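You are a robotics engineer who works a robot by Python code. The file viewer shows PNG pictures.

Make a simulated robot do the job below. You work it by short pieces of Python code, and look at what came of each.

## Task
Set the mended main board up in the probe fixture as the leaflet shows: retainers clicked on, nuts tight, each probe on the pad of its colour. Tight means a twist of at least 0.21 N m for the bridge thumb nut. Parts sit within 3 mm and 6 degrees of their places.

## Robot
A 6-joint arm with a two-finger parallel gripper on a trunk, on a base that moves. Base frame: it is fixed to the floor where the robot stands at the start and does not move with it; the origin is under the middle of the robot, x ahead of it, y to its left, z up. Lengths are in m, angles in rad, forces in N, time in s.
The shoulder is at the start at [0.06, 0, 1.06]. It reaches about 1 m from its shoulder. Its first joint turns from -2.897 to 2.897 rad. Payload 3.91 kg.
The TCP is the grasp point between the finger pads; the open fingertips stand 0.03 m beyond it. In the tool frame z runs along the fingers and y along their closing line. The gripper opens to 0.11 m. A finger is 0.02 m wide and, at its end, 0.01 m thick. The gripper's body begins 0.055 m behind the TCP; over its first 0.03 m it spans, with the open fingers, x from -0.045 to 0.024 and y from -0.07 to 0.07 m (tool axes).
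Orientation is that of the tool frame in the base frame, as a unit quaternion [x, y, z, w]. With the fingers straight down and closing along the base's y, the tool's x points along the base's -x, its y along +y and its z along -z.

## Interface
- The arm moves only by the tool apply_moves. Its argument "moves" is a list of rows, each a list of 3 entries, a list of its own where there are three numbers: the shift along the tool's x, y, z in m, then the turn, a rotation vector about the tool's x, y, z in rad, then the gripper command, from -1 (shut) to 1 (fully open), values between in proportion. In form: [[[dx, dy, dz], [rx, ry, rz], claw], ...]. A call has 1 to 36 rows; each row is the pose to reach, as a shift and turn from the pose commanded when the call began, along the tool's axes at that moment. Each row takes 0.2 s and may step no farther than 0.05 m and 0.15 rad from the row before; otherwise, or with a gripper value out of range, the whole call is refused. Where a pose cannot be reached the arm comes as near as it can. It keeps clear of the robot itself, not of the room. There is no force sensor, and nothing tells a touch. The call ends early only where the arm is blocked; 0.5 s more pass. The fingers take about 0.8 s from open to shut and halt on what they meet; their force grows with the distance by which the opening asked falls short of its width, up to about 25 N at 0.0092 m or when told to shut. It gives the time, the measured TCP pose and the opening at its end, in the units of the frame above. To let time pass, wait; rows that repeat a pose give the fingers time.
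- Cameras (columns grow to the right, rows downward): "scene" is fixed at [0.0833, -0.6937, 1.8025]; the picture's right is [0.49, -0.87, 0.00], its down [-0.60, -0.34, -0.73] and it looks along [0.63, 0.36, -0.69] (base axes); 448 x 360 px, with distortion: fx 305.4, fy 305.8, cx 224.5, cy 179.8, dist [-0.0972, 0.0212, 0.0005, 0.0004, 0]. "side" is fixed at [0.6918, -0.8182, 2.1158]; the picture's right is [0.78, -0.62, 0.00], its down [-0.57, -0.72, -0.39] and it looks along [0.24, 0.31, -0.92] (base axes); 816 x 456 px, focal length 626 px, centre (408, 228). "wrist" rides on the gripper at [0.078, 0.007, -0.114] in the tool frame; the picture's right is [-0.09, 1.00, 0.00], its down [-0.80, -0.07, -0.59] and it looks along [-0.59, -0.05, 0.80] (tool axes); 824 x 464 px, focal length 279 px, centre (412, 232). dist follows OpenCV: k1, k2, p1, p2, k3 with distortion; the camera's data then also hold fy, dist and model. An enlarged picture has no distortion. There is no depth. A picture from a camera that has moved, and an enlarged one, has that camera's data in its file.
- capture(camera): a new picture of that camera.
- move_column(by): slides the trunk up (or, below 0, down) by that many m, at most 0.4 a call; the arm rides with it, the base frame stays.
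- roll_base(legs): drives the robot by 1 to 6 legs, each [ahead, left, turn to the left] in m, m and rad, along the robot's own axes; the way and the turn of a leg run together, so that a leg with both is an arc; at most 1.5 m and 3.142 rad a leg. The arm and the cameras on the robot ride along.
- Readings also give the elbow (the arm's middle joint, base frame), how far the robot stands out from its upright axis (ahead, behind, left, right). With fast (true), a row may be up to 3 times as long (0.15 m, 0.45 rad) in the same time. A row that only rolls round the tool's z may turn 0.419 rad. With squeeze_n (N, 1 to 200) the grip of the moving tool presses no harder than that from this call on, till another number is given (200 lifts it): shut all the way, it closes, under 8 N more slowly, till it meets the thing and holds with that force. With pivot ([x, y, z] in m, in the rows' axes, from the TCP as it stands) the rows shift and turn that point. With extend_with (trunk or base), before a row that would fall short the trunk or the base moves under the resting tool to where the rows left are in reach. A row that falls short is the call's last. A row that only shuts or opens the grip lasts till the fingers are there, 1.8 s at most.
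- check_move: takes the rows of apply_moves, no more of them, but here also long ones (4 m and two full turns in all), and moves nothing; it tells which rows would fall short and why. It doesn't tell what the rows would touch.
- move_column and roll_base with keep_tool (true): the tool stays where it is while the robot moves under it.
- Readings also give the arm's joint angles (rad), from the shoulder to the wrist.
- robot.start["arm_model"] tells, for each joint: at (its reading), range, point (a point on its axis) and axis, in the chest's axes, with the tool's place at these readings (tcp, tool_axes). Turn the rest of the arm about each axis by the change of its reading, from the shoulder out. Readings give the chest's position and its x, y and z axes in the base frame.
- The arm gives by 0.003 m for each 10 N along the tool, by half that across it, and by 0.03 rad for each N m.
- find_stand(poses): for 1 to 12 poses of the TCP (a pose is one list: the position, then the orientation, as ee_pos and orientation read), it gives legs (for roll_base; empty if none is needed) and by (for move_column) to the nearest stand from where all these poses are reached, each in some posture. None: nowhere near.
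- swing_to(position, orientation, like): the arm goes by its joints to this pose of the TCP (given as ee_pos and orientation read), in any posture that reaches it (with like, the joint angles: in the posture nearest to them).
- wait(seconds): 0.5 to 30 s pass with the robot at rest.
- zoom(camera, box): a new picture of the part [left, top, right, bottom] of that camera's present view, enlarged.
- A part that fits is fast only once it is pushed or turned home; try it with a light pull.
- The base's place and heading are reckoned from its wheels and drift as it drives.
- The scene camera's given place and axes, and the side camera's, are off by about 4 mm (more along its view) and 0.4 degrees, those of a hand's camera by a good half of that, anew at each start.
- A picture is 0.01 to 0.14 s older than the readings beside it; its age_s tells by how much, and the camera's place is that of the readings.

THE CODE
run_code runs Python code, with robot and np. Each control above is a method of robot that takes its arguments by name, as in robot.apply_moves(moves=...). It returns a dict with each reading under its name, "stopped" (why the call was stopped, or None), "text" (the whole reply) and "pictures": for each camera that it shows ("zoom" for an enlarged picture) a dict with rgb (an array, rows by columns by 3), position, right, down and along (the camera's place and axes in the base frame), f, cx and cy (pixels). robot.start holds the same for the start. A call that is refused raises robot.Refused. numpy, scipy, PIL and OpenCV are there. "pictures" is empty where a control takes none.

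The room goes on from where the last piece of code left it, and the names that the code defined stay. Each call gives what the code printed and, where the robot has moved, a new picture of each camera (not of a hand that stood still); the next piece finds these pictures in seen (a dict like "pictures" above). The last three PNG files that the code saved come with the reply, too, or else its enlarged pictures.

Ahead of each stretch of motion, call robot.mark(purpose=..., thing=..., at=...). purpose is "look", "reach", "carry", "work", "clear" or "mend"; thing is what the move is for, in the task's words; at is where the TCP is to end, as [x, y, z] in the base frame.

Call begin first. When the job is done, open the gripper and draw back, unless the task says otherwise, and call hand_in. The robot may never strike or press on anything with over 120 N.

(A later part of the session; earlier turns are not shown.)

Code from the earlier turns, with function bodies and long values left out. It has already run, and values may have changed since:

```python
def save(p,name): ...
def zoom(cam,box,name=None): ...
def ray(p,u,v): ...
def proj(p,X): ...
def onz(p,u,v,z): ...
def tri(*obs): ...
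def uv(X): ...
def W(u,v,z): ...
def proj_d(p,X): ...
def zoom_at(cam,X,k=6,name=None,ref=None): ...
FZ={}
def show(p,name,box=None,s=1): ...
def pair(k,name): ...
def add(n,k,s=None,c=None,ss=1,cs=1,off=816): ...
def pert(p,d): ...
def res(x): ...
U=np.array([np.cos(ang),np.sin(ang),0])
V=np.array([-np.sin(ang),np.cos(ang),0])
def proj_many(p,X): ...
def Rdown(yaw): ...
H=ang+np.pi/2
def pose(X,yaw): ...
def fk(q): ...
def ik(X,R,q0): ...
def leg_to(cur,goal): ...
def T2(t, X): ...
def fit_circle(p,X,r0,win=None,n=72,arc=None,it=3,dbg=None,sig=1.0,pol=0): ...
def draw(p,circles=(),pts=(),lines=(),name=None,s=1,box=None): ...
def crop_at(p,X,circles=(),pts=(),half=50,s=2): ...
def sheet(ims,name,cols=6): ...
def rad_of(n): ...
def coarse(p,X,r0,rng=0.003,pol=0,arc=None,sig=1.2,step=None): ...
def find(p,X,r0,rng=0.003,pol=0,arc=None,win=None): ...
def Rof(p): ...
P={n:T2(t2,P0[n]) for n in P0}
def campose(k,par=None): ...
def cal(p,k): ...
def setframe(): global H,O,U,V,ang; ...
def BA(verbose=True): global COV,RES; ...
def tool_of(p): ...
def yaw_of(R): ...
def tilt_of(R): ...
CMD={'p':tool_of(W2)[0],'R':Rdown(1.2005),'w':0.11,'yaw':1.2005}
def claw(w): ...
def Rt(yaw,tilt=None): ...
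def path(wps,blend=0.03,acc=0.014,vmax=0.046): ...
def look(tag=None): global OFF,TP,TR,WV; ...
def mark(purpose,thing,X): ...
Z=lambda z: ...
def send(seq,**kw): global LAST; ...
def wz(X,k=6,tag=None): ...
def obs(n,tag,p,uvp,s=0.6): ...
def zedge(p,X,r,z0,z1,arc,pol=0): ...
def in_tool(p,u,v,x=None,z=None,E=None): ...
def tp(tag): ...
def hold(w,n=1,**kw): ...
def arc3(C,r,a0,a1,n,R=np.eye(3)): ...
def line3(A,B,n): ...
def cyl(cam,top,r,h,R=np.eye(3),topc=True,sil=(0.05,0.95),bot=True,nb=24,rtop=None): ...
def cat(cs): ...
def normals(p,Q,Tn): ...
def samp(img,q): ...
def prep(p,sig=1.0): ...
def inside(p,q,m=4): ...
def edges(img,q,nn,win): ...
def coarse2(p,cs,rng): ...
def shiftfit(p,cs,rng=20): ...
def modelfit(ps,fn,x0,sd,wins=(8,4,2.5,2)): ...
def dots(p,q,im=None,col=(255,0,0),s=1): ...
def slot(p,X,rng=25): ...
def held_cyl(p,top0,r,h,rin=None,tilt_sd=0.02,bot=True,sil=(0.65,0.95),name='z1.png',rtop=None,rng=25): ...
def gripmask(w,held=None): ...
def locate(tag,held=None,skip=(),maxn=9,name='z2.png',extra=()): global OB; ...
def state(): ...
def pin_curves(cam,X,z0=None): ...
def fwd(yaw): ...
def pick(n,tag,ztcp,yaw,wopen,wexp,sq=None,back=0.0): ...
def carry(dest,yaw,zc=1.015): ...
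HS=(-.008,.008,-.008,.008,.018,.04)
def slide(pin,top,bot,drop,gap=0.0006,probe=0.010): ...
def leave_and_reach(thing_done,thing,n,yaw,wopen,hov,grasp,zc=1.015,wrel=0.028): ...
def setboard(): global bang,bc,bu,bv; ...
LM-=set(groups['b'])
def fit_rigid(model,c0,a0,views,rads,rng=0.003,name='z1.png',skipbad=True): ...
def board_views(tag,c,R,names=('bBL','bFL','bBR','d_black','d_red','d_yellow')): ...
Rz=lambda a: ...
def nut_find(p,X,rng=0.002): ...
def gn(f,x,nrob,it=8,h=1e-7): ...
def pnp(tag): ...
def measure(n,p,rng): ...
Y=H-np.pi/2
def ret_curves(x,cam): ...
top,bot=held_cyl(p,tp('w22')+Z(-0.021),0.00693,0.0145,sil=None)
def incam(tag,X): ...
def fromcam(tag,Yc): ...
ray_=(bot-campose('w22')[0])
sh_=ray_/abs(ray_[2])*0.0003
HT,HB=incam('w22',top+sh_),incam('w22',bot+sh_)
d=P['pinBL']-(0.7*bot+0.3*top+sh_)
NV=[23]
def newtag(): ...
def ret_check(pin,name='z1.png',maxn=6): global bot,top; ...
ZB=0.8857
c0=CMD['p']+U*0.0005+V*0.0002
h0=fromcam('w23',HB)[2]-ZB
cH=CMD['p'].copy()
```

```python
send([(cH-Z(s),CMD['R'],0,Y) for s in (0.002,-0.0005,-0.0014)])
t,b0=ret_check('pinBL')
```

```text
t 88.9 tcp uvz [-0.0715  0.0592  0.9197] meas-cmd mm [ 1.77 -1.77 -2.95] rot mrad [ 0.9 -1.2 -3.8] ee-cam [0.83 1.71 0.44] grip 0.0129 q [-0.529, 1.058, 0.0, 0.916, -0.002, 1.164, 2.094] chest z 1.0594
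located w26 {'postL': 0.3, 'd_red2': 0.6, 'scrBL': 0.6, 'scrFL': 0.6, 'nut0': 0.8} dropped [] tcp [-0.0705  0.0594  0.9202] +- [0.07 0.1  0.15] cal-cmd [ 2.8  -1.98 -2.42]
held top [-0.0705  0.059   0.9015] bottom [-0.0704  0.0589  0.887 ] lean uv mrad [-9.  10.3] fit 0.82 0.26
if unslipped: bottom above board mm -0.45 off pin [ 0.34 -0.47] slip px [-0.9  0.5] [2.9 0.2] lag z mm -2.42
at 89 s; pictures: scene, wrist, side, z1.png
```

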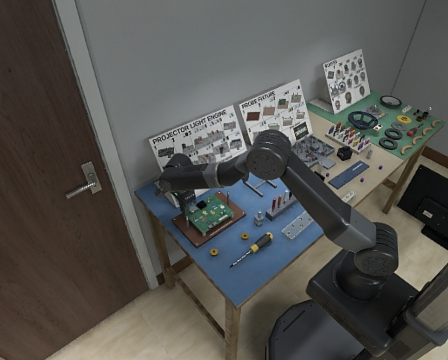

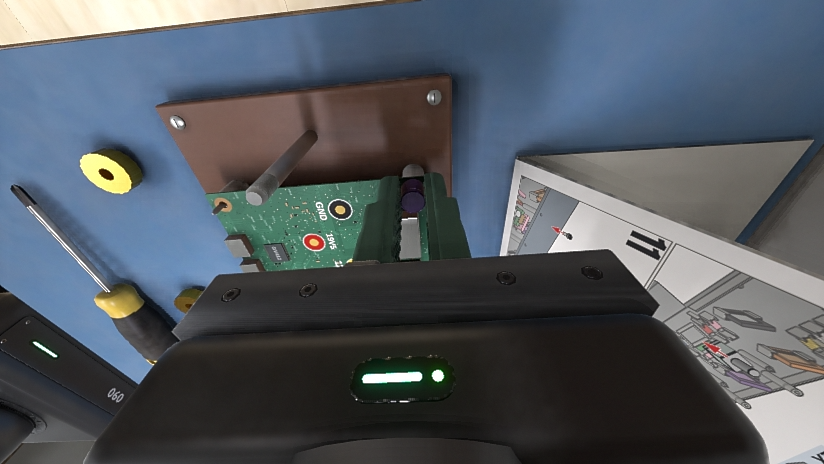

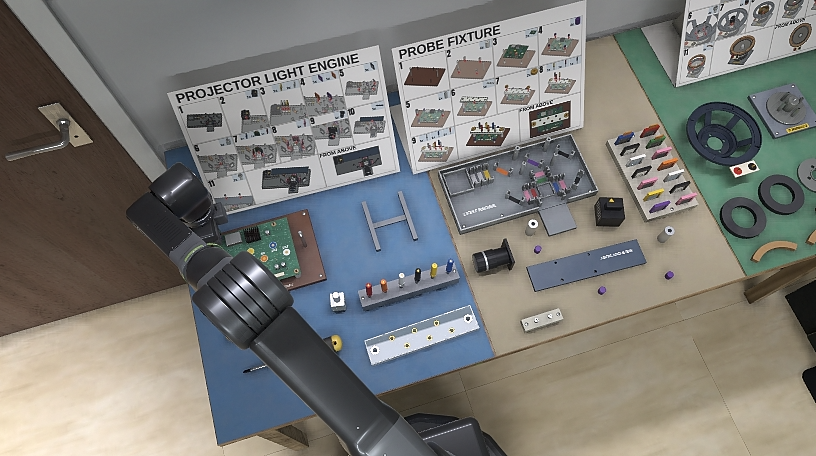

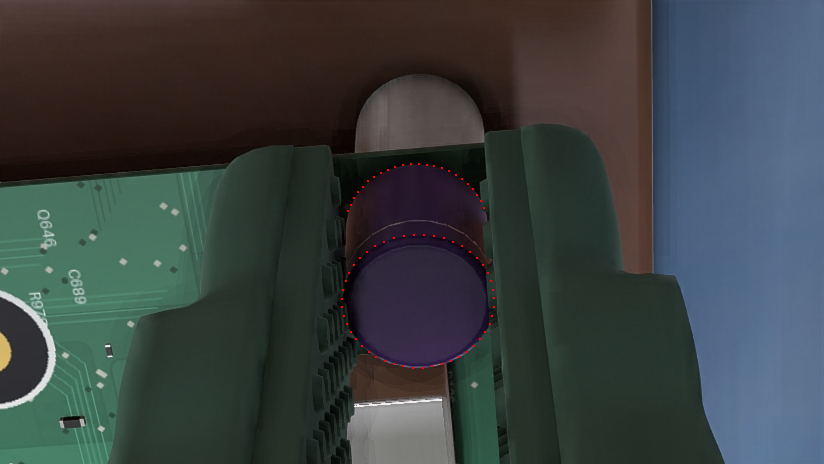

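```python
mark('clear','retainer',CMD['p']+Z(0.05));hold(0.026)
t=newtag();look(t);locate(t,held=HS,skip=['pinBL'],name=None,maxn=5)
s_=cal(FZ['side','ret1sl0'],'side');c_=cal(FZ['scene','ret1sl0'],'scene')
for a,b in (((243,240),(977-816,183)),((295,383),(1035-816,221))):
    X,e=tri((s_,*a),(c_,*b));print(uv(X),e)
print(uv(P['ret1']),uv(P['sl0']),[uv(onz(s_,*q,0.855)) for q in ((366,410),(816,297),(440,77),(500,222))])
def foot(X,yaw,w,z=None):
    f=fwd(yaw);s=np.array([f[1],-f[0],0]);L=[]
    for sg in(-1,1):
        for th,dz in((0.010,0.0),(0.019,0.025)):
            q=[X+f*a+s*sg*b+Z(dz) for a,b in((-.011,w/2),(.011,w/2),(.011,w/2+th),(-.011,w/2+th))];L+=[(q[i],q[(i+1)%4]) for i in range(4)]
    return L
sheet([draw(s_,lines=foot(np.r_[P['ret1'][:2],0.854],y,0.026),box=(180,100,620,440)) for y in (H-np.pi/4,H-0.4)],'z1.png',2)
```

```text
t 89.8 tcp uvz [-0.0721  0.0599  0.923 ] meas-cmd mm [ 1.51 -0.95  0.4 ] rot mrad [ 0.1 -2.9 -2.2] ee-cam [-0.62 -1.11  0.6 ] grip 0.0259 q [-0.529, 1.054, 0.0, 0.916, -0.002, 1.168, 2.096] chest z 1.0597
located w27 {'postL': 0.2, 'scrBL': 0.8, 'scrFL': 0.3, 'nut0': 0.7} dropped [] tcp [-0.0708  0.0589  0.9234] +- [0.07 0.12 0.18] cal-cmd [ 2.33 -2.29  0.83]
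[ 0.5083 -0.1245  0.8989] [5.770352991360587e-05, 5.7703529913845226e-05]
[ 0.5061 -0.1798  0.8998] [0.00016224731674224297, 0.00016224731674221716]
[ 0.5754 -0.1552  0.8646] [ 0.5758 -0.1094  0.8962] [array([ 0.5392, -0.184 ,  0.855 ]), array([ 0.7101, -0.1922,  0.855 ]), array([ 0.6136, -0.0706,  0.855 ]), array([ 0.6125, -0.131 ,  0.855 ])]
at 90 s; pictures: scene, wrist, side, z1.png
```

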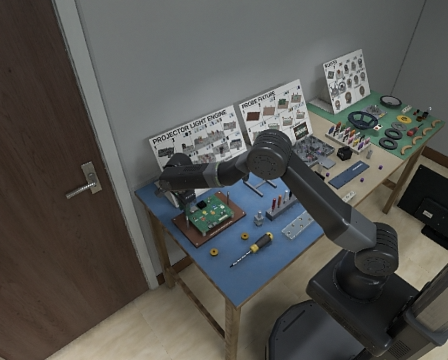

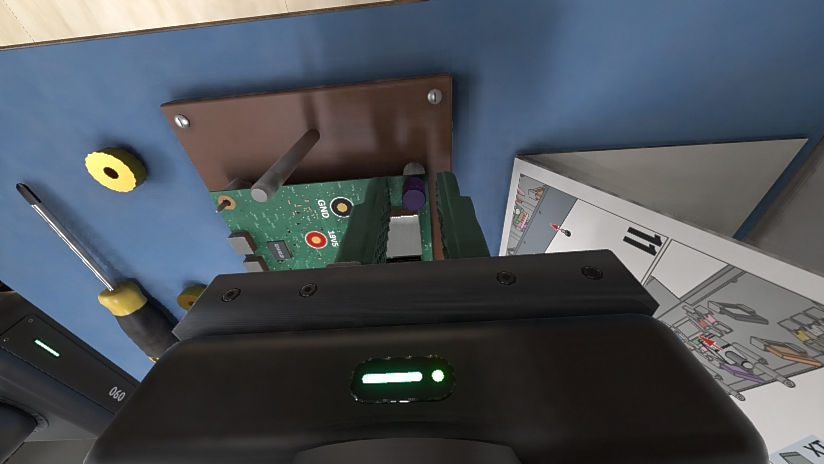

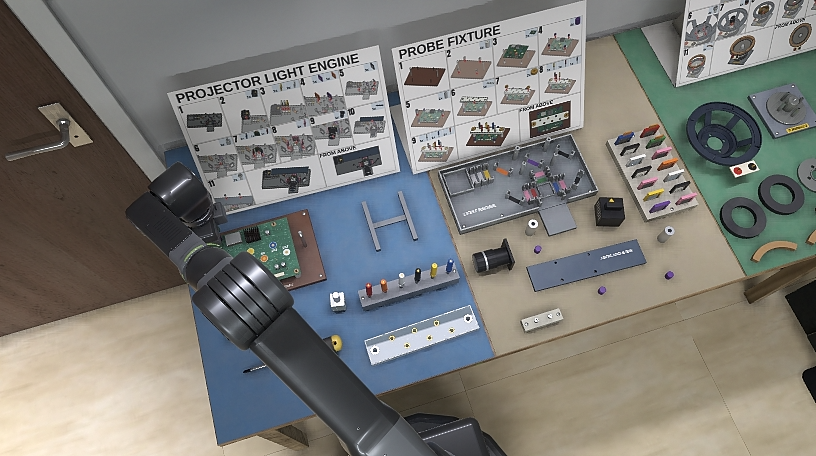

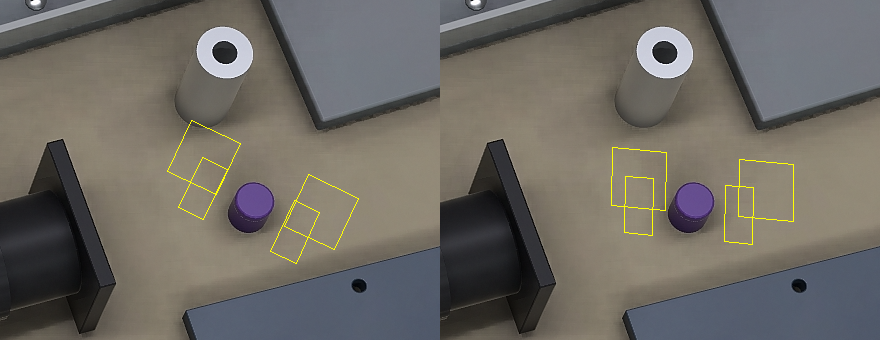

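```python
def offp(yaw): # expected (measured - commanded) at this yaw
    return np.array([0.0007,-0.0004,0])+np.clip((H-yaw)/1.57,-1,1)*np.array([0.0016,-0.0018,0])
def reach(thing,hov,yaw,wopen,grasp,zc=1.015):
    mark('reach',thing,grasp);c=CMD['p']
    send(path([(np.r_[c[:2],zc],CMD['yaw'],CMD['w']),(np.r_[hov[:2],zc],yaw,wopen),(hov-offp(yaw),yaw,wopen)],blend=0.05))
def fetch_ret(n,ypick,pin,yplace,zc):
    global HT,HB,top,bot
    reach('retainer',P[n]+Z(0.062),ypick,0.028,P[n]+Z(0.021),zc)
    t=newtag();look(t);locate(t,name=None,skip=['pinBL','pinBR','pinFL','pinFR']);save(WV,'z3.png')
    p=wz(P[n],k=6,tag=t);c,rad,e,k=find(p,P[n],0.0069,0.003);print('seen at',(uv(c)-uv(P[n]))*1000,k)
    assert np.abs(c-P[n]).max()<0.002 and np.abs(tp(t)-P[n])[:2].max()<0.004
    P[n+'x']=c;LM.discard(n);pick(n+'x',t,0.8855,ypick,0.026,0.014)
    t=newtag();look(t);locate(t,name=None,held=HS)
    p=wz(TP+Z(-0.034),k=6,tag=t);top,bot=held_cyl(p,np.r_[c[:2],P[n][2]],0.00693,0.0145,sil=None,name=None)
    ray_=bot-campose(t)[0];sh_=ray_/ray_[2]*(0.8502-bot[2]);print('depth fix mm',sh_[2]*1000);HT,HB=incam(t,top+sh_),incam(t,bot+sh_)
    mark('carry','retainer',np.r_[P[pin][:2],0.921])
    inh=bot+sh_-tp(t);inh=Rz(yplace-ypick)@inh
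    carry(P[pin]+Z(0.004)-inh-offp(yplace),yplace,zc+0.005)
    return ret_check(pin,maxn=8)
t,b0=fetch_ret('ret1',H-0.45,'pinBR',H-np.pi/4,1.015)
```

```text
t 95.0 tcp uvz [ 0.5737 -0.1572  0.9264] meas-cmd mm [-1.18 -2.21 -0.19] rot mrad [ 0.9  2.  -2.2] ee-cam [ 1.02 -1.27  0.08] grip 0.0272 q [0.634, 0.817, 0.0, 1.405, 0.0, 0.922, -0.19] chest z 1.0596
located w28 {'ret1': 0.3, 'ret2': 0.3, 'sl1': 0.3} dropped [] tcp [ 0.575  -0.1564  0.9271] +- [0.13 0.12 0.21] cal-cmd [ 0.37 -1.91  0.54]
seen at [-0.0145 -0.0492  0.    ] 0.8472222222222222
grip 0.013
t 96.9 tcp uvz [ 0.5748 -0.1552  0.885 ] meas-cmd mm [-0.12 -1.65  0.09] rot mrad [-0.1  4.  -3.3] ee-cam [-0.4   0.91  0.15] grip 0.013 q [0.63, 0.89, 0.0, 1.412, 0.002, 0.841, -0.187] chest z 1.0596
located w29 {'ret2': 0.1} dropped [] tcp [ 0.5753 -0.1542  0.8851] +- [0.44 0.43 0.56] cal-cmd [ 0.66 -0.92  0.12]
held top [ 0.5757 -0.1545  0.8629] bottom [ 0.5755 -0.1547  0.8484] lean uv mrad [15.4 16.6] fit 0.82 0.3
depth fix mm 1.7874805638510294
t 102.0 tcp uvz [0.0457 0.0606 0.9337] meas-cmd mm [-1.03  0.18 -1.03] rot mrad [-6.1 -1.3  0.5] ee-cam [ 1.57 -0.3  -0.34] grip 0.0129 q [-0.361, 0.965, 0.0, 1.07, 0.0, 1.112, 1.14] chest z 1.0595
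located w30 {'d_blue2': 0.2, 'postR': 0.1, 'd_white2': 0.2, 'd_yellow2': 0.2, 'd_orange2': 0.2, 'scrFR': 0.4, 'sl0': 0.5} dropped [] tcp [0.0474 0.0611 0.9338] +- [0.05 0.05 0.14] cal-cmd [ 0.75 -0.06 -1.  ]
held top [0.0478 0.0604 0.9119] bottom [0.0477 0.0603 0.8974] lean uv mrad [5.8 7.5] fit 0.74 0.31
if unslipped: bottom above board mm 13.19 off pin [-0.88  0.73] slip px [ 0.1 -1. ] [0.3 1.1] lag z mm -1.0
at 102 s; pictures: scene, wrist, side, z3.png, z1.png
```

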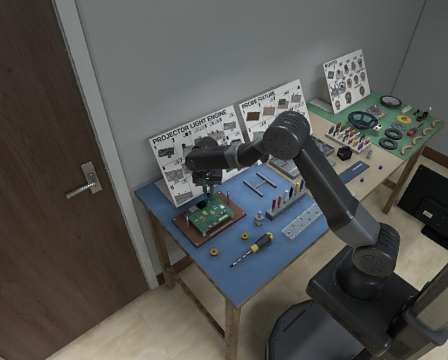

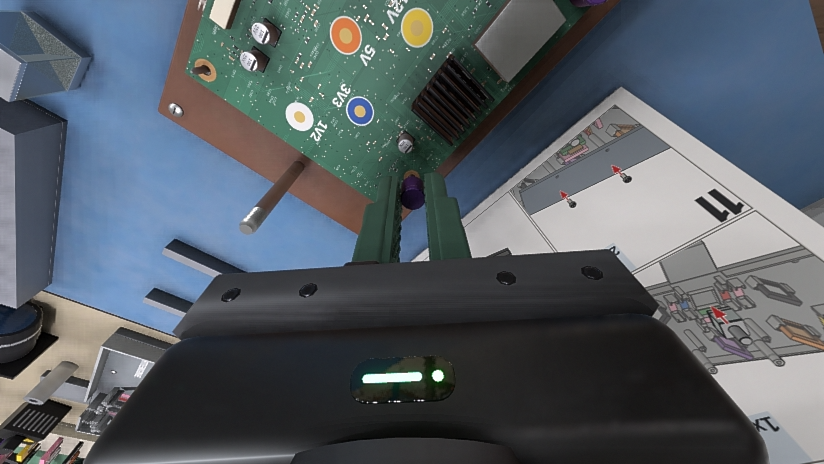

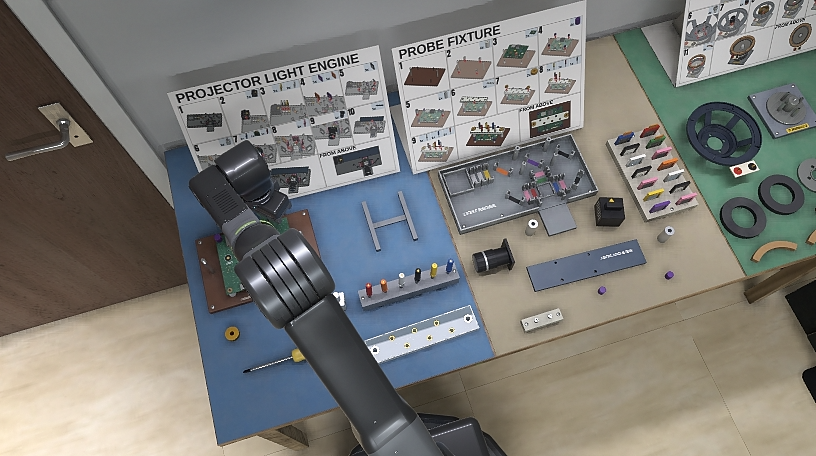

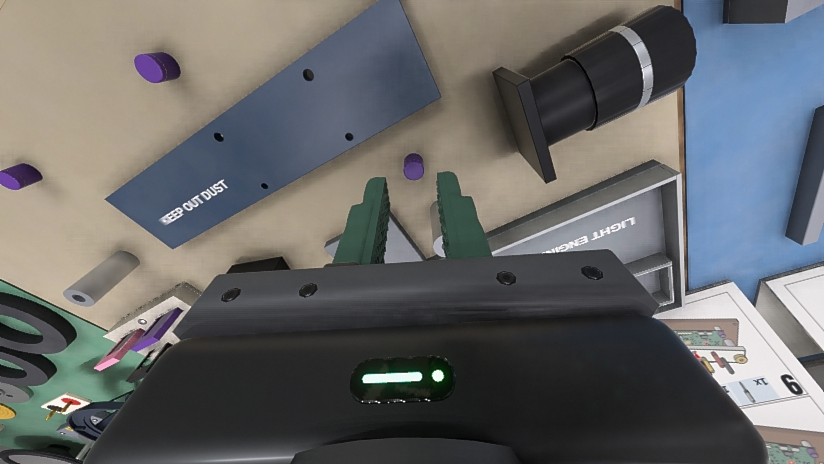

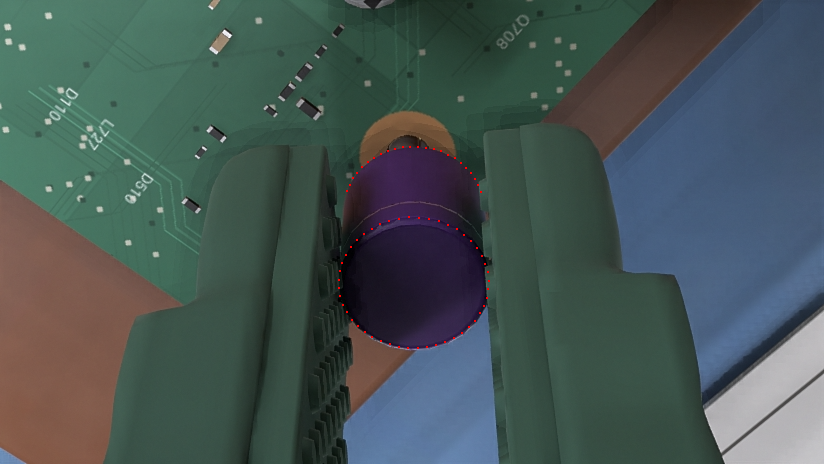

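```python
def seat_ret(pin,t,b0):
    y=CMD['yaw'];R=CMD['R'];lag0=(tp(t)-CMD['p'])[2]
    d=P[pin]-(0.75*b0+0.25*fromcam(t,HT));d[2]=0;c0=CMD['p']+d;above=b0[2]-P[pin][2];h0=b0[2]-ZB
    mark('work','retainer',np.r_[P[pin][:2],0.921])
    send([(c0-Z(s),R,0,y) for s in [max(above-0.002,0),above-0.0005,above+0.002,above+0.005,above+0.0075]])
    t,b=ret_check(pin,name=None,maxn=5)
    assert (tp(t)-CMD['p'])[2]-lag0<0.0022 and b[2]-ZB<0.005,'caught'
    cH=CMD['p']-Z(b[2]-ZB)
    send([(cH-Z(s),R,0,y) for s in (-0.0005,0.002,0.0045,0.0058)])
    t1,b1=ret_check(pin,name=None,maxn=5);z1=tp(t1)[2]
    cN=np.r_[cH[:2],z1-(tp(t)[2]-(cH[2]+b[2]-ZB))]
    send([(cN+Z(s),R,0,y) for s in (-0.0015,0.001,0.002)])
    t2,b2=ret_check(pin,maxn=5);print('rose under pull mm',round((tp(t2)[2]-z1)*1000,2))
    return tp(t2)[2]-z1
rise=seat_ret('pinBR',t,b0)
```

```text
t 103.3 tcp uvz [0.048  0.0602 0.9244] meas-cmd mm [0.49 0.01 0.1 ] rot mrad [-6.6 -1.9 -1.3] ee-cam [-0.75 -0.81  0.52] grip 0.0129 q [-0.36, 0.974, 0.0, 1.08, 0.0, 1.093, 1.138] chest z 1.0595
located w31 {'d_blue2': 0.3, 'postR': 0.2, 'd_white2': 0.2, 'd_yellow2': 0.2, 'd_orange2': 0.2} dropped [] tcp [0.0483 0.0601 0.9246] +- [0.07 0.06 0.13] cal-cmd [ 0.78 -0.26  0.36]
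held top [0.0484 0.0593 0.9034] bottom [0.0485 0.0592 0.8889] lean uv mrad [-6.8  7. ] fit 0.82 0.38
if unslipped: bottom above board mm 4.06 off pin [ 0.08 -0.25] slip px [ 0.7 -1.7] [-0.1  1.4] lag z mm 0.36
t 104.4 tcp uvz [0.0474 0.0607 0.9221] meas-cmd mm [0.08 0.69 7.68] rot mrad [-1.9 -0.5  0.5] ee-cam [-1.04 -1.09  0.11] grip 0.013 q [-0.36, 0.981, 0.0, 1.08, 0.002, 1.082, 1.136] chest z 1.06
located w32 {'d_blue2': 0.2, 'd_white2': 0.5, 'postR': 0.5, 'd_yellow2': 0.3, 'd_orange2': 0.2} dropped [] tcp [0.0479 0.0599 0.9213] +- [0.07 0.05 0.13] cal-cmd [ 0.33 -0.31  6.86]
held top [0.0479 0.0591 0.9   ] bottom [0.0479 0.0591 0.8855] lean uv mrad [-3.3  2.2] fit 0.79 0.37
if unslipped: bottom above board mm 0.69 off pin [-0.43 -0.32] slip px [ 0.6 -2. ] [-0.   1.2] lag z mm 6.86
t 105.2 tcp uvz [0.0464 0.0599 0.9226] meas-cmd mm [-1.09  0.28 -0.31] rot mrad [-2.   3.3 -2.1] ee-cam [ 0.23 -0.58 -0.4 ] grip 0.013 q [-0.358, 0.977, 0.0, 1.084, 0.005, 1.082, 1.133] chest z 1.0592
located w33 {'d_blue2': 0.2, 'd_white2': 0.3, 'postR': 0.5, 'd_yellow2': 0.2, 'd_orange2': 0.2} dropped [] tcp [0.0481 0.06   0.9213] +- [0.07 0.05 0.13] cal-cmd [ 0.52 -0.26 -1.63]
held top [0.0485 0.0597 0.899 ] bottom [0.0483 0.0593 0.8845] lean uv mrad [14.4 25.7] fit 0.81 0.34
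if unslipped: bottom above board mm 0.7 off pin [-0.4  -0.26] slip px [ 1.  -0.6] [-0.8 -0.2] lag z mm -1.63
rose under pull mm 0.01
at 105 s; pictures: scene, wrist, side, z1.png
```

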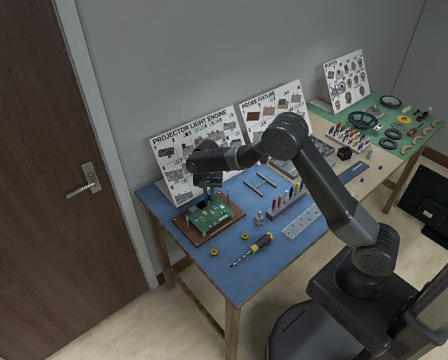

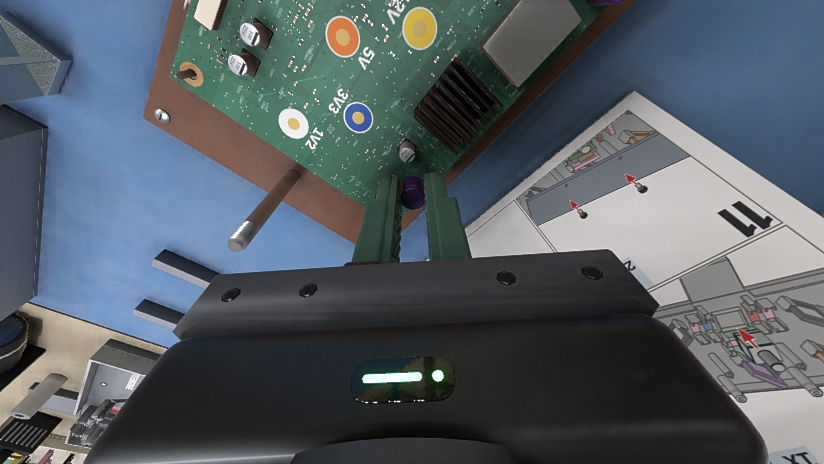

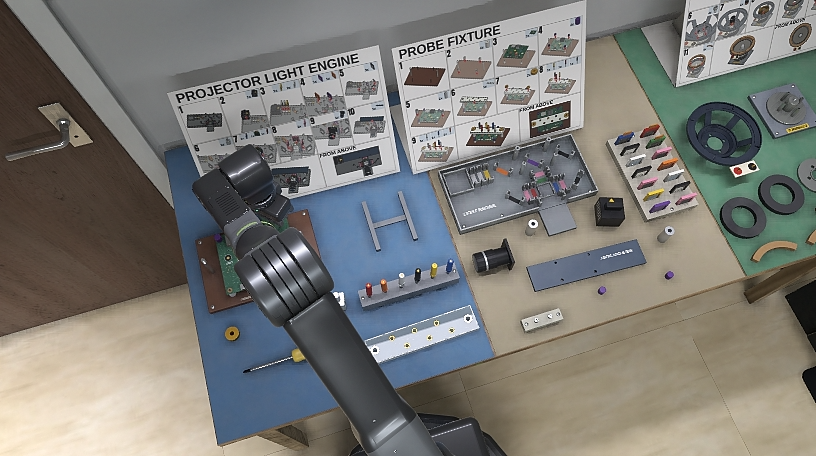

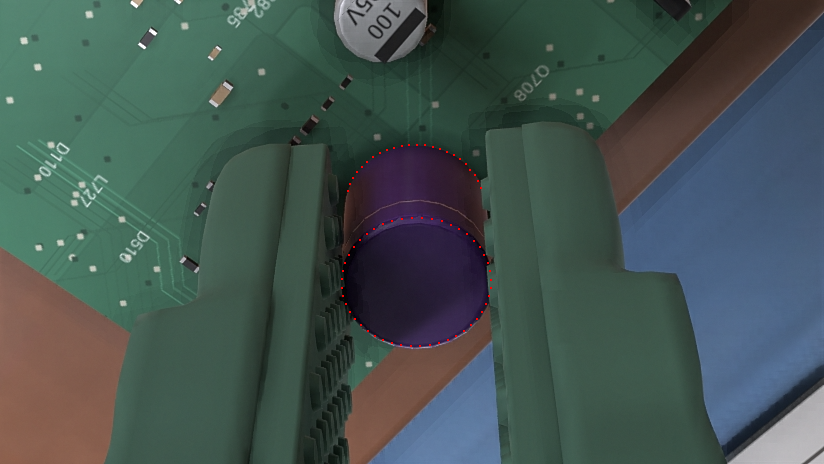

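```python
mark('clear','retainer',CMD['p']+Z(0.05));hold(0.026)
t=newtag();look(t);locate(t,held=HS,skip=['pinBR'],name=None,maxn=4)
t,b0=fetch_ret('ret2',H-1.1,'pinFL',H-np.pi/2,1.015)
```

```text
t 106.0 tcp uvz [0.0489 0.0615 0.9228] meas-cmd mm [ 1.82  0.85 -0.07] rot mrad [ 1.2 -4.1 -0.9] ee-cam [-0.38 -0.44  0.76] grip 0.0261 q [-0.358, 0.974, 0.0, 1.087, -0.002, 1.079, 1.138] chest z 1.0595
located w34 {'d_blue2': 0.3, 'postR': 0.0, 'd_white2': 0.4, 'd_orange2': 0.2} dropped [] tcp [0.0501 0.0602 0.9235] +- [0.09 0.06 0.16] cal-cmd [ 2.46 -0.79  0.63]
t 111.5 tcp uvz [ 0.6702 -0.2812  0.9264] meas-cmd mm [ 2.52 -1.86 -0.1 ] rot mrad [-2.6  0.6  1.1] ee-cam [-0.4   0.94  0.85] grip 0.0276 q [0.92, 0.813, 0.0, 1.412, -0.003, 0.916, 0.175] chest z 1.0602
located w35 {'ret2': 0.2, 'sl0': 0.1} dropped [] tcp [ 0.67   -0.2801  0.927 ] +- [0.14 0.15 0.19] cal-cmd [ 2.75 -0.73  0.47]
seen at [ 0.0177 -0.0154  0.    ] 0.8888888888888888
grip 0.0131
t 113.9 tcp uvz [ 0.6681 -0.2816  0.8847] meas-cmd mm [ 1.36 -0.47 -0.33] rot mrad [ 1.   1.4 -1.2] ee-cam [-0.02 -0.1   1.01] grip 0.0131 q [0.922, 0.881, 0.0, 1.431, 0.0, 0.827, 0.171] chest z 1.0602
located w36 {} dropped [] tcp [ 0.6681 -0.2816  0.8847] +- [0.8 0.8 0.8] cal-cmd [ 1.36 -0.47 -0.33]
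held top [ 0.6692 -0.2816  0.8631] bottom [ 0.669  -0.2816  0.8486] lean uv mrad [15.8 -0.1] fit 0.79 0.28
depth fix mm 1.5660147173989225
t 120.0 tcp uvz [-0.0707 -0.0586  0.9349] meas-cmd mm [ 1.61 -1.89  0.53] rot mrad [-0.6  3.2 -1.6] ee-cam [-0.94  1.82 -0.49] grip 0.0131 q [-0.63, 0.84, 0.0, 1.326, 0.007, 0.976, 2.19] chest z 1.0598
located w37 {'postL': 0.5, 'd_black2': 0.9, 'd_yellow2': 0.7, 'scrFL': 0.9, 'nut0': 1.1, 'scrBL': 1.4} dropped [] tcp [-0.07   -0.0581  0.9346] +- [0.1  0.07 0.14] cal-cmd [ 2.37 -1.7   0.23]
held top [-0.0693 -0.0587  0.9132] bottom [-0.0693 -0.0587  0.8987] lean uv mrad [3.7 0.2] fit 0.78 0.27
if unslipped: bottom above board mm 14.4 off pin [-0.17  0.35] slip px [ 0.3 -1.3] [-0.1  1.1] lag z mm 0.23
at 120 s; pictures: scene, wrist, side, z3.png, z1.png
```

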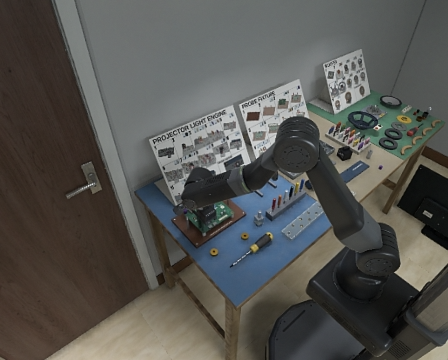

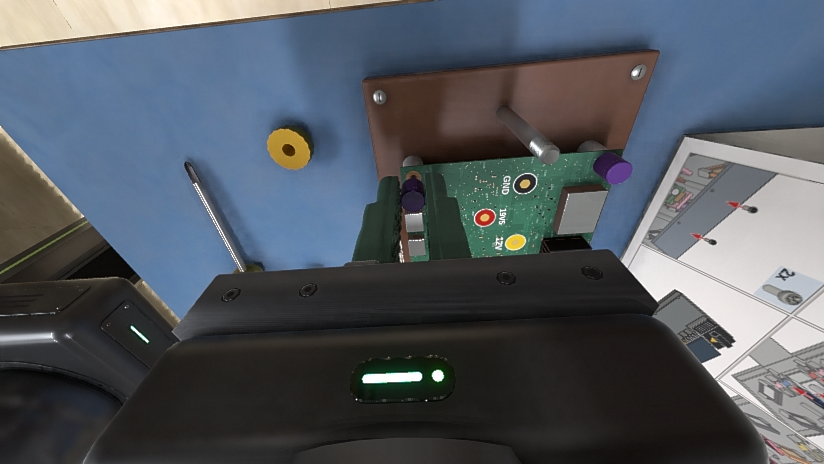

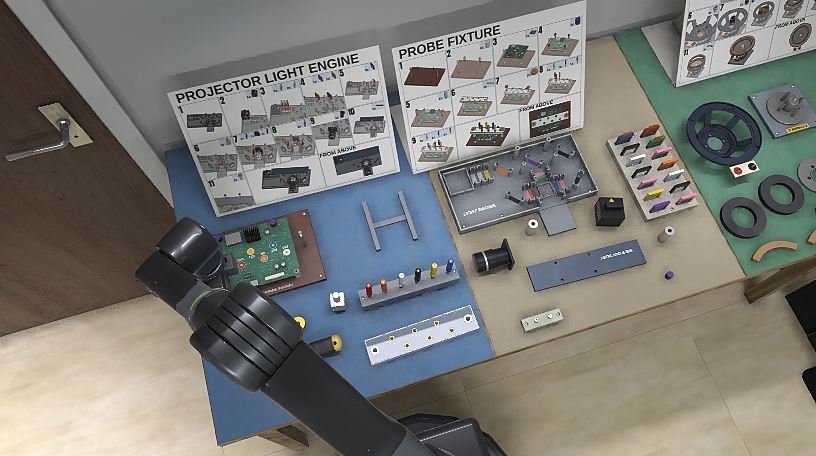

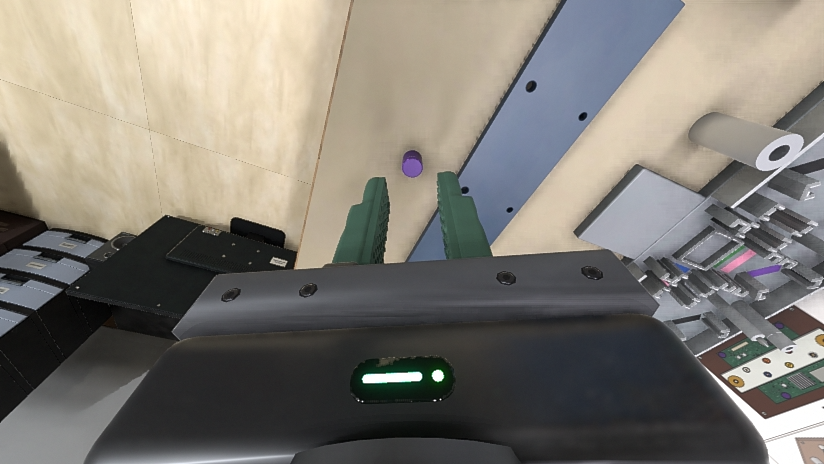

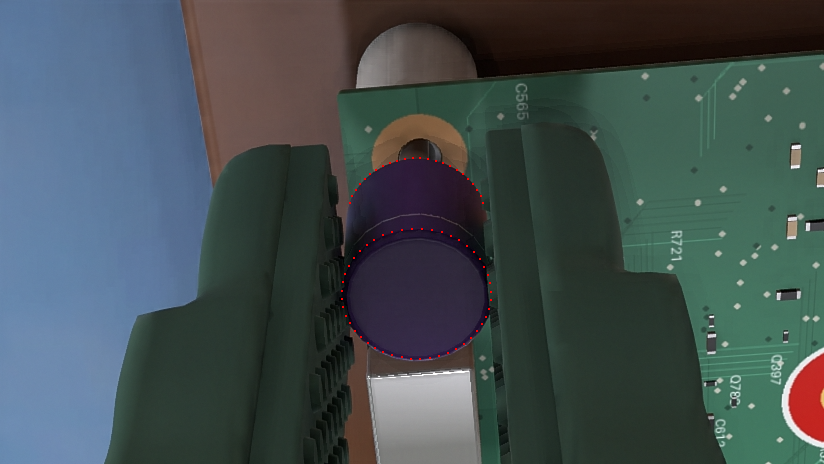

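```python
def deepen(dz):
    global HT,HB
    e=HB/np.linalg.norm(HB);e=e*dz/abs((campose(t)[1]@e)[2]);HT=HT+e;HB=HB+e
deepen(0.0007);b0=fromcam(t,HB)
rise=seat_ret('pinFL',t,b0)
```

```text
t 121.5 tcp uvz [-0.073  -0.0572  0.9241] meas-cmd mm [0.26 0.44 0.74] rot mrad [-1.4  2.4 -1.2] ee-cam [ 0.06 -0.41  0.62] grip 0.0131 q [-0.632, 0.857, 0.0, 1.33, 0.005, 0.955, 2.194] chest z 1.0598
located w38 {'postL': 0.3, 'd_black2': 0.6, 'scrFL': 0.8, 'nut0': 0.4} dropped [] tcp [-0.0709 -0.0586  0.9241] +- [0.11 0.07 0.17] cal-cmd [ 1.73 -1.61  0.78]
held top [-0.0705 -0.0591  0.9034] bottom [-0.0705 -0.0591  0.8889] lean uv mrad [-0.3  0.9] fit 0.89 0.29
if unslipped: bottom above board mm 3.22 off pin [-0.65 -0.11] slip px [ 0.5 -1. ] [0.  1.1] lag z mm 0.78
t 122.5 tcp uvz [-0.072  -0.0577  0.9211] meas-cmd mm [ 1.01 -0.34  6.8 ] rot mrad [-1.5  4.7 -0.8] ee-cam [-0.8  -0.32 -0.32] grip 0.0131 q [-0.63, 0.864, 0.0, 1.33, 0.007, 0.948, 2.19] chest z 1.0603
located w39 {'postL': 0.3, 'd_black2': 1.0, 'scrFL': 0.4, 'nut0': 0.6, 'scrBL': 1.7} dropped [] tcp [-0.0703 -0.0585  0.9211] +- [0.09 0.06 0.14] cal-cmd [ 2.37 -1.72  6.75]
held top [-0.0698 -0.059   0.9002] bottom [-0.0698 -0.059   0.8857] lean uv mrad [-2.6  1. ] fit 0.85 0.28
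if unslipped: bottom above board mm 0.17 off pin [-0.08 -0.01] slip px [ 0.3 -1.3] [-0.   1.4] lag z mm 6.75
t 123.3 tcp uvz [-0.072  -0.0576  0.9211] meas-cmd mm [ 1.08 -0.3  -1.22] rot mrad [-1.   6.6 -1. ] ee-cam [-0.76 -0.37 -0.26] grip 0.013 q [-0.63, 0.859, 0.0, 1.335, 0.009, 0.944, 2.189] chest z 1.0593
located w40 {'postL': 0.4, 'd_black2': 1.1, 'scrFL': 0.4, 'nut0': 0.5, 'scrBL': 1.7} dropped [] tcp [-0.0702 -0.0584  0.9211] +- [0.09 0.06 0.14] cal-cmd [ 2.42 -1.72 -1.22]
held top [-0.0698 -0.059   0.9001] bottom [-0.0698 -0.059   0.8856] lean uv mrad [-2.2  3.1] fit 0.89 0.27
if unslipped: bottom above board mm 0.17 off pin [-0.1  0. ] slip px [ 0.4 -1.1] [-0.2  1.8] lag z mm -1.22
rose under pull mm -0.0
at 123 s; pictures: scene, wrist, side, z1.png
```

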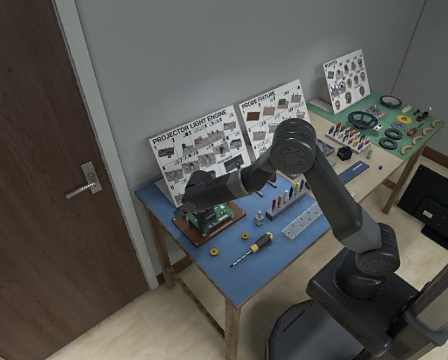

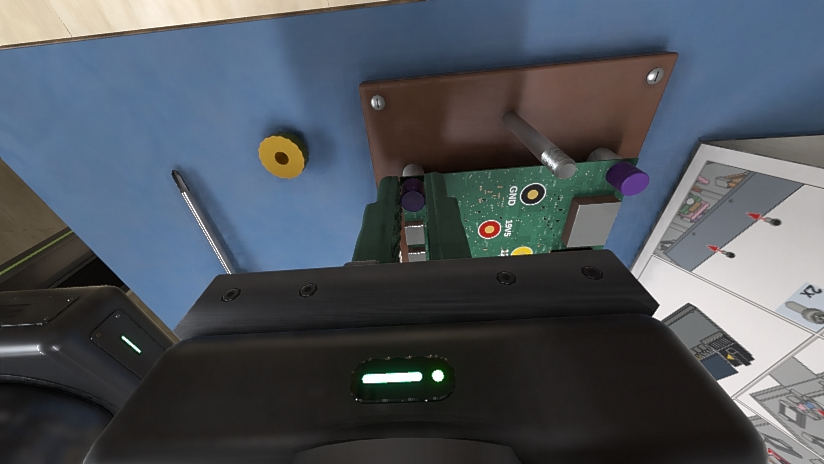

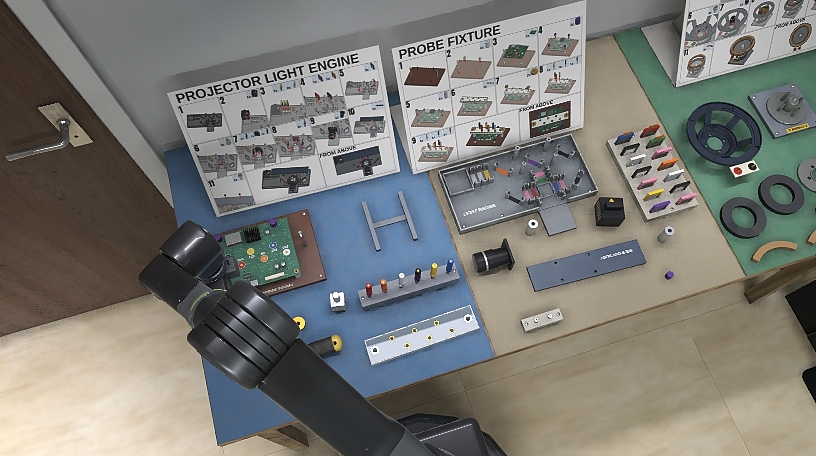

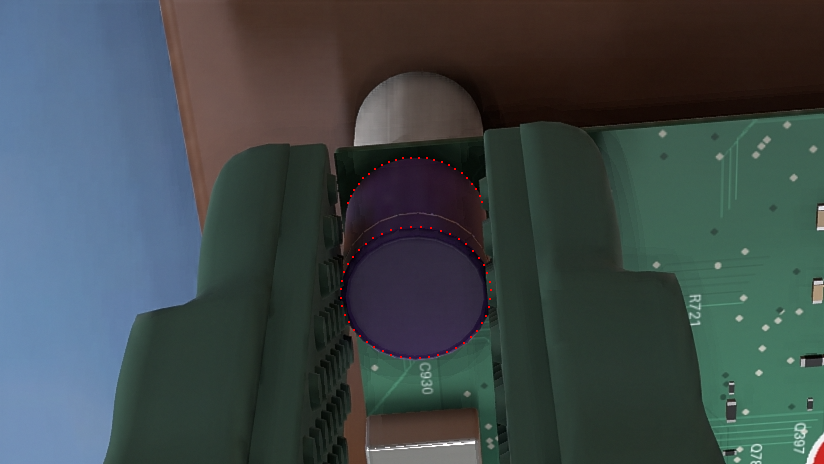

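```python
mark('clear','retainer',CMD['p']+Z(0.05));hold(0.026)
t=newtag();look(t);locate(t,held=HS,skip=['pinFL'],name=None,maxn=4)
t,b0=fetch_ret('ret3',H-1.15,'pinFR',H-np.pi/2,1.015)
```

```text
t 124.1 tcp uvz [-0.071  -0.0602  0.923 ] meas-cmd mm [ 1.03 -3.03  0.75] rot mrad [-1.1 -4.3 -4.2] ee-cam [ 0.39  2.86 -0.44] grip 0.0259 q [-0.634, 0.857, 0.0, 1.335, -0.003, 0.948, 2.199] chest z 1.0596
located w41 {'postL': 0.6, 'd_black2': 1.4, 'scrFL': 0.7, 'nut0': 0.1} dropped [] tcp [-0.07   -0.0586  0.923 ] +- [0.11 0.07 0.17] cal-cmd [ 2.54 -1.93  0.7 ]
t 130.6 tcp uvz [ 0.818  -0.2944  0.9244] meas-cmd mm [-0.28 -2.32 -2.22] rot mrad [-2.5 -2.6 -7.4] ee-cam [-0.14  0.44  2.89] grip 0.027 q [1.072, 1.047, 0.0, 0.92, -0.003, 1.169, 0.077] chest z 1.0591
located w42 {'ret3': 0.4} dropped [] tcp [ 0.8195 -0.2937  0.9251] +- [0.35 0.15 0.73] cal-cmd [ 1.35 -2.21 -1.49]
seen at [-0.0483 -0.0235  0.    ] 0.8611111111111112
grip 0.0128
t 133.0 tcp uvz [ 0.8189 -0.2919  0.887 ] meas-cmd mm [ 1.   -0.82 -0.04] rot mrad [-3.5  3.2 -4.9] ee-cam [-1.48  0.55  1.24] grip 0.0128 q [1.07, 1.107, 0.0, 0.92, -0.003, 1.117, 0.079] chest z 1.0591
located w43 {} dropped [] tcp [ 0.8189 -0.2919  0.887 ] +- [0.8 0.8 0.8] cal-cmd [ 1.   -0.82 -0.04]
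held top [ 0.8183 -0.2928  0.8638] bottom [ 0.8183 -0.2926  0.8493] lean uv mrad [  2.9 -15. ] fit 0.88 0.2
depth fix mm 0.9403064127688765
t 139.2 tcp uvz [ 0.0693 -0.0582  0.9372] meas-cmd mm [ 0.58 -1.12  0.55] rot mrad [-2.1 -4.2 -0.9] ee-cam [-0.81  1.15 -0.07] grip 0.0128 q [-0.401, 0.745, 0.0, 1.51, -0.005, 0.887, 1.97] chest z 1.0607
located w44 {'d_white2': 0.3, 'd_orange2': 0.3, 'd_blue2': 0.1, 'nut1': 0.2, 'scrBR': 0.8} dropped [] tcp [ 0.0705 -0.0586  0.9376] +- [0.1  0.08 0.19] cal-cmd [ 1.55 -1.97  0.99]
held top [ 0.0698 -0.0592  0.9146] bottom [ 0.0699 -0.0589  0.9001] lean uv mrad [-10.4 -19.5] fit 0.92 0.3
if unslipped: bottom above board mm 15.14 off pin [-0.48  0.05] slip px [-0.1  0.3] [0.1 0.5] lag z mm 0.99
at 139 s; pictures: scene, wrist, side, z3.png, z1.png
```

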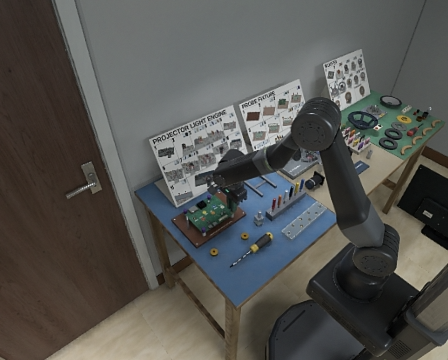

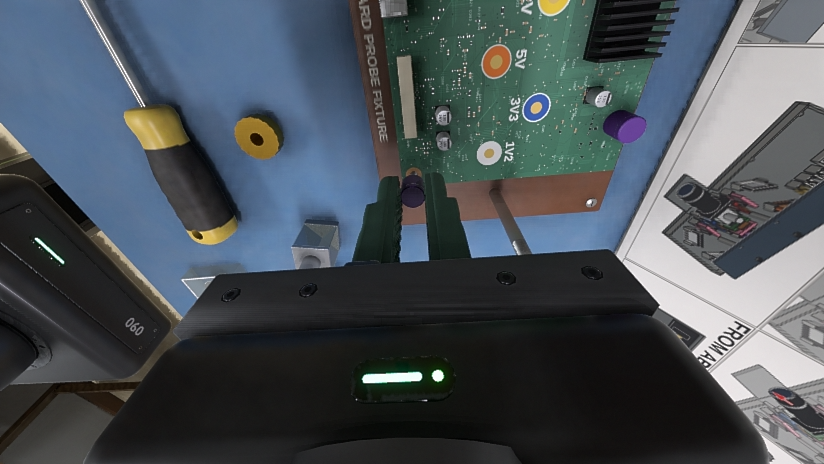

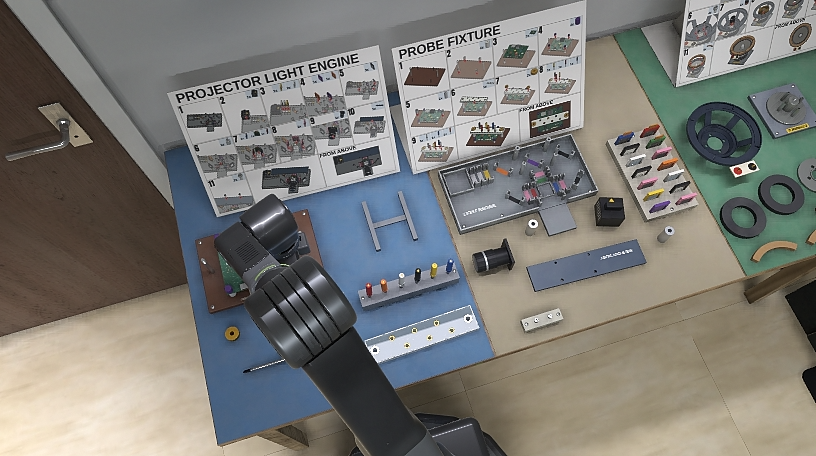

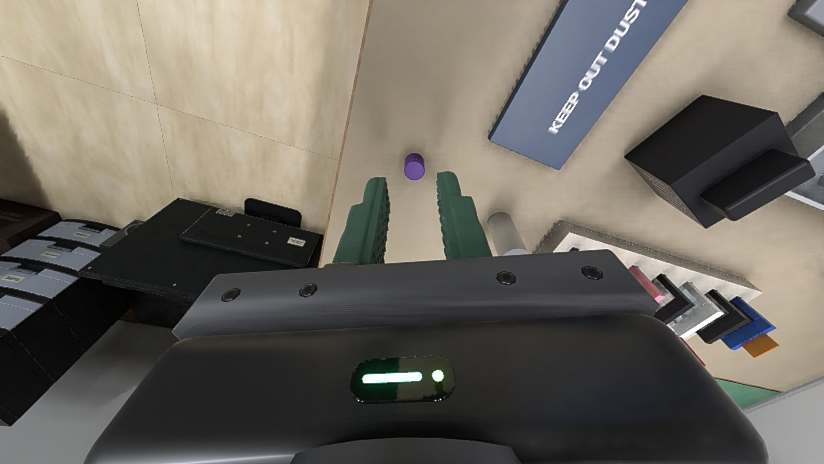

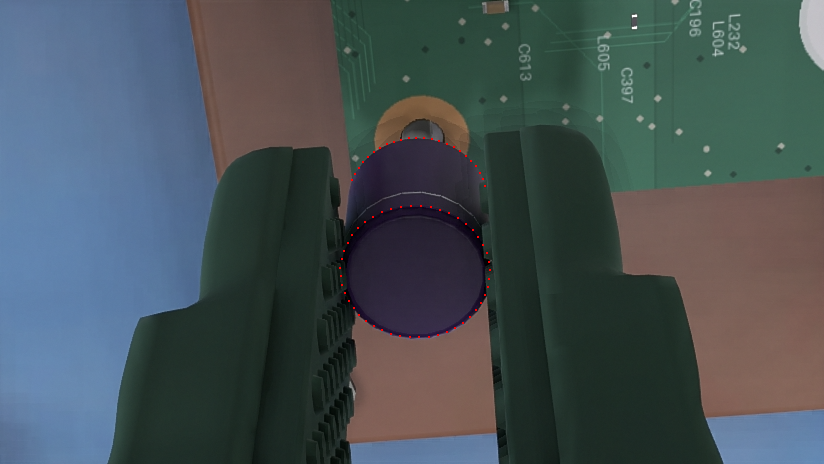

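```python
deepen(0.0004);b0=fromcam(t,HB)
rise=seat_ret('pinFR',t,b0)
```

```text
t 140.4 tcp uvz [ 0.0695 -0.0575  0.9246] meas-cmd mm [ 0.68 -0.5   0.07] rot mrad [-2.9 -1.5 -0.4] ee-cam [-0.92  1.11  1.09] grip 0.0128 q [-0.4, 0.768, 0.0, 1.513, -0.003, 0.862, 1.965] chest z 1.0607
located w45 {'d_white2': 0.2, 'd_orange2': 0.3, 'd_blue2': 0.2, 'nut1': 0.2, 'scrBR': 1.3} dropped [] tcp [ 0.0709 -0.0582  0.9256] +- [0.09 0.08 0.18] cal-cmd [ 1.77 -1.66  1.07]
held top [ 0.0701 -0.0588  0.9026] bottom [ 0.0702 -0.0585  0.8881] lean uv mrad [ -6.  -16.7] fit 0.9 0.28
if unslipped: bottom above board mm 2.75 off pin [0.06 0.37] slip px [0.  0.4] [0.  0.1] lag z mm 1.07
t 141.2 tcp uvz [ 0.0697 -0.0581  0.9237] meas-cmd mm [ 0.62 -1.11  7.71] rot mrad [-0.6 -4.  -1.6] ee-cam [-1.17  0.82  0.5 ] grip 0.0127 q [-0.401, 0.775, 0.0, 1.513, -0.003, 0.853, 1.967] chest z 1.0612
located w46 {'d_white2': 0.3, 'd_orange2': 0.2, 'd_blue2': 0.2, 'nut1': 0.0, 'scrBR': 0.6} dropped [] tcp [ 0.0705 -0.0586  0.9234] +- [0.09 0.07 0.17] cal-cmd [ 1.29 -1.84  7.45]
held top [ 0.0697 -0.059   0.9006] bottom [ 0.0698 -0.059   0.8861] lean uv mrad [-3.2 -1.6] fit 0.89 0.29
if unslipped: bottom above board mm 0.58 off pin [-0.28  0.15] slip px [0.5 1.2] [-2.2  0.4] lag z mm 7.45
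t 142.1 tcp uvz [ 0.0687 -0.059   0.9237] meas-cmd mm [-0.58 -1.63 -0.66] rot mrad [-3.3 -1.5 -1.8] ee-cam [0.13 1.25 0.48] grip 0.0127 q [-0.4, 0.77, 0.0, 1.517, -0.002, 0.857, 1.965] chest z 1.0584
located w47 {'d_white2': 0.3, 'd_orange2': 0.2, 'd_blue2': 0.2, 'nut1': 0.4, 'scrBR': 0.6} dropped [] tcp [ 0.0707 -0.0586  0.9234] +- [0.09 0.07 0.17] cal-cmd [ 1.39 -1.94 -0.95]
held top [ 0.0698 -0.0592  0.9005] bottom [ 0.0698 -0.059   0.886 ] lean uv mrad [  2.2 -10.5] fit 0.93 0.29
if unslipped: bottom above board mm 0.56 off pin [-0.19 -0.04] slip px [0.3 0.9] [-0.7 -0.6] lag z mm -0.95
rose under pull mm -0.02
at 142 s; pictures: scene, wrist, side, z1.png
```

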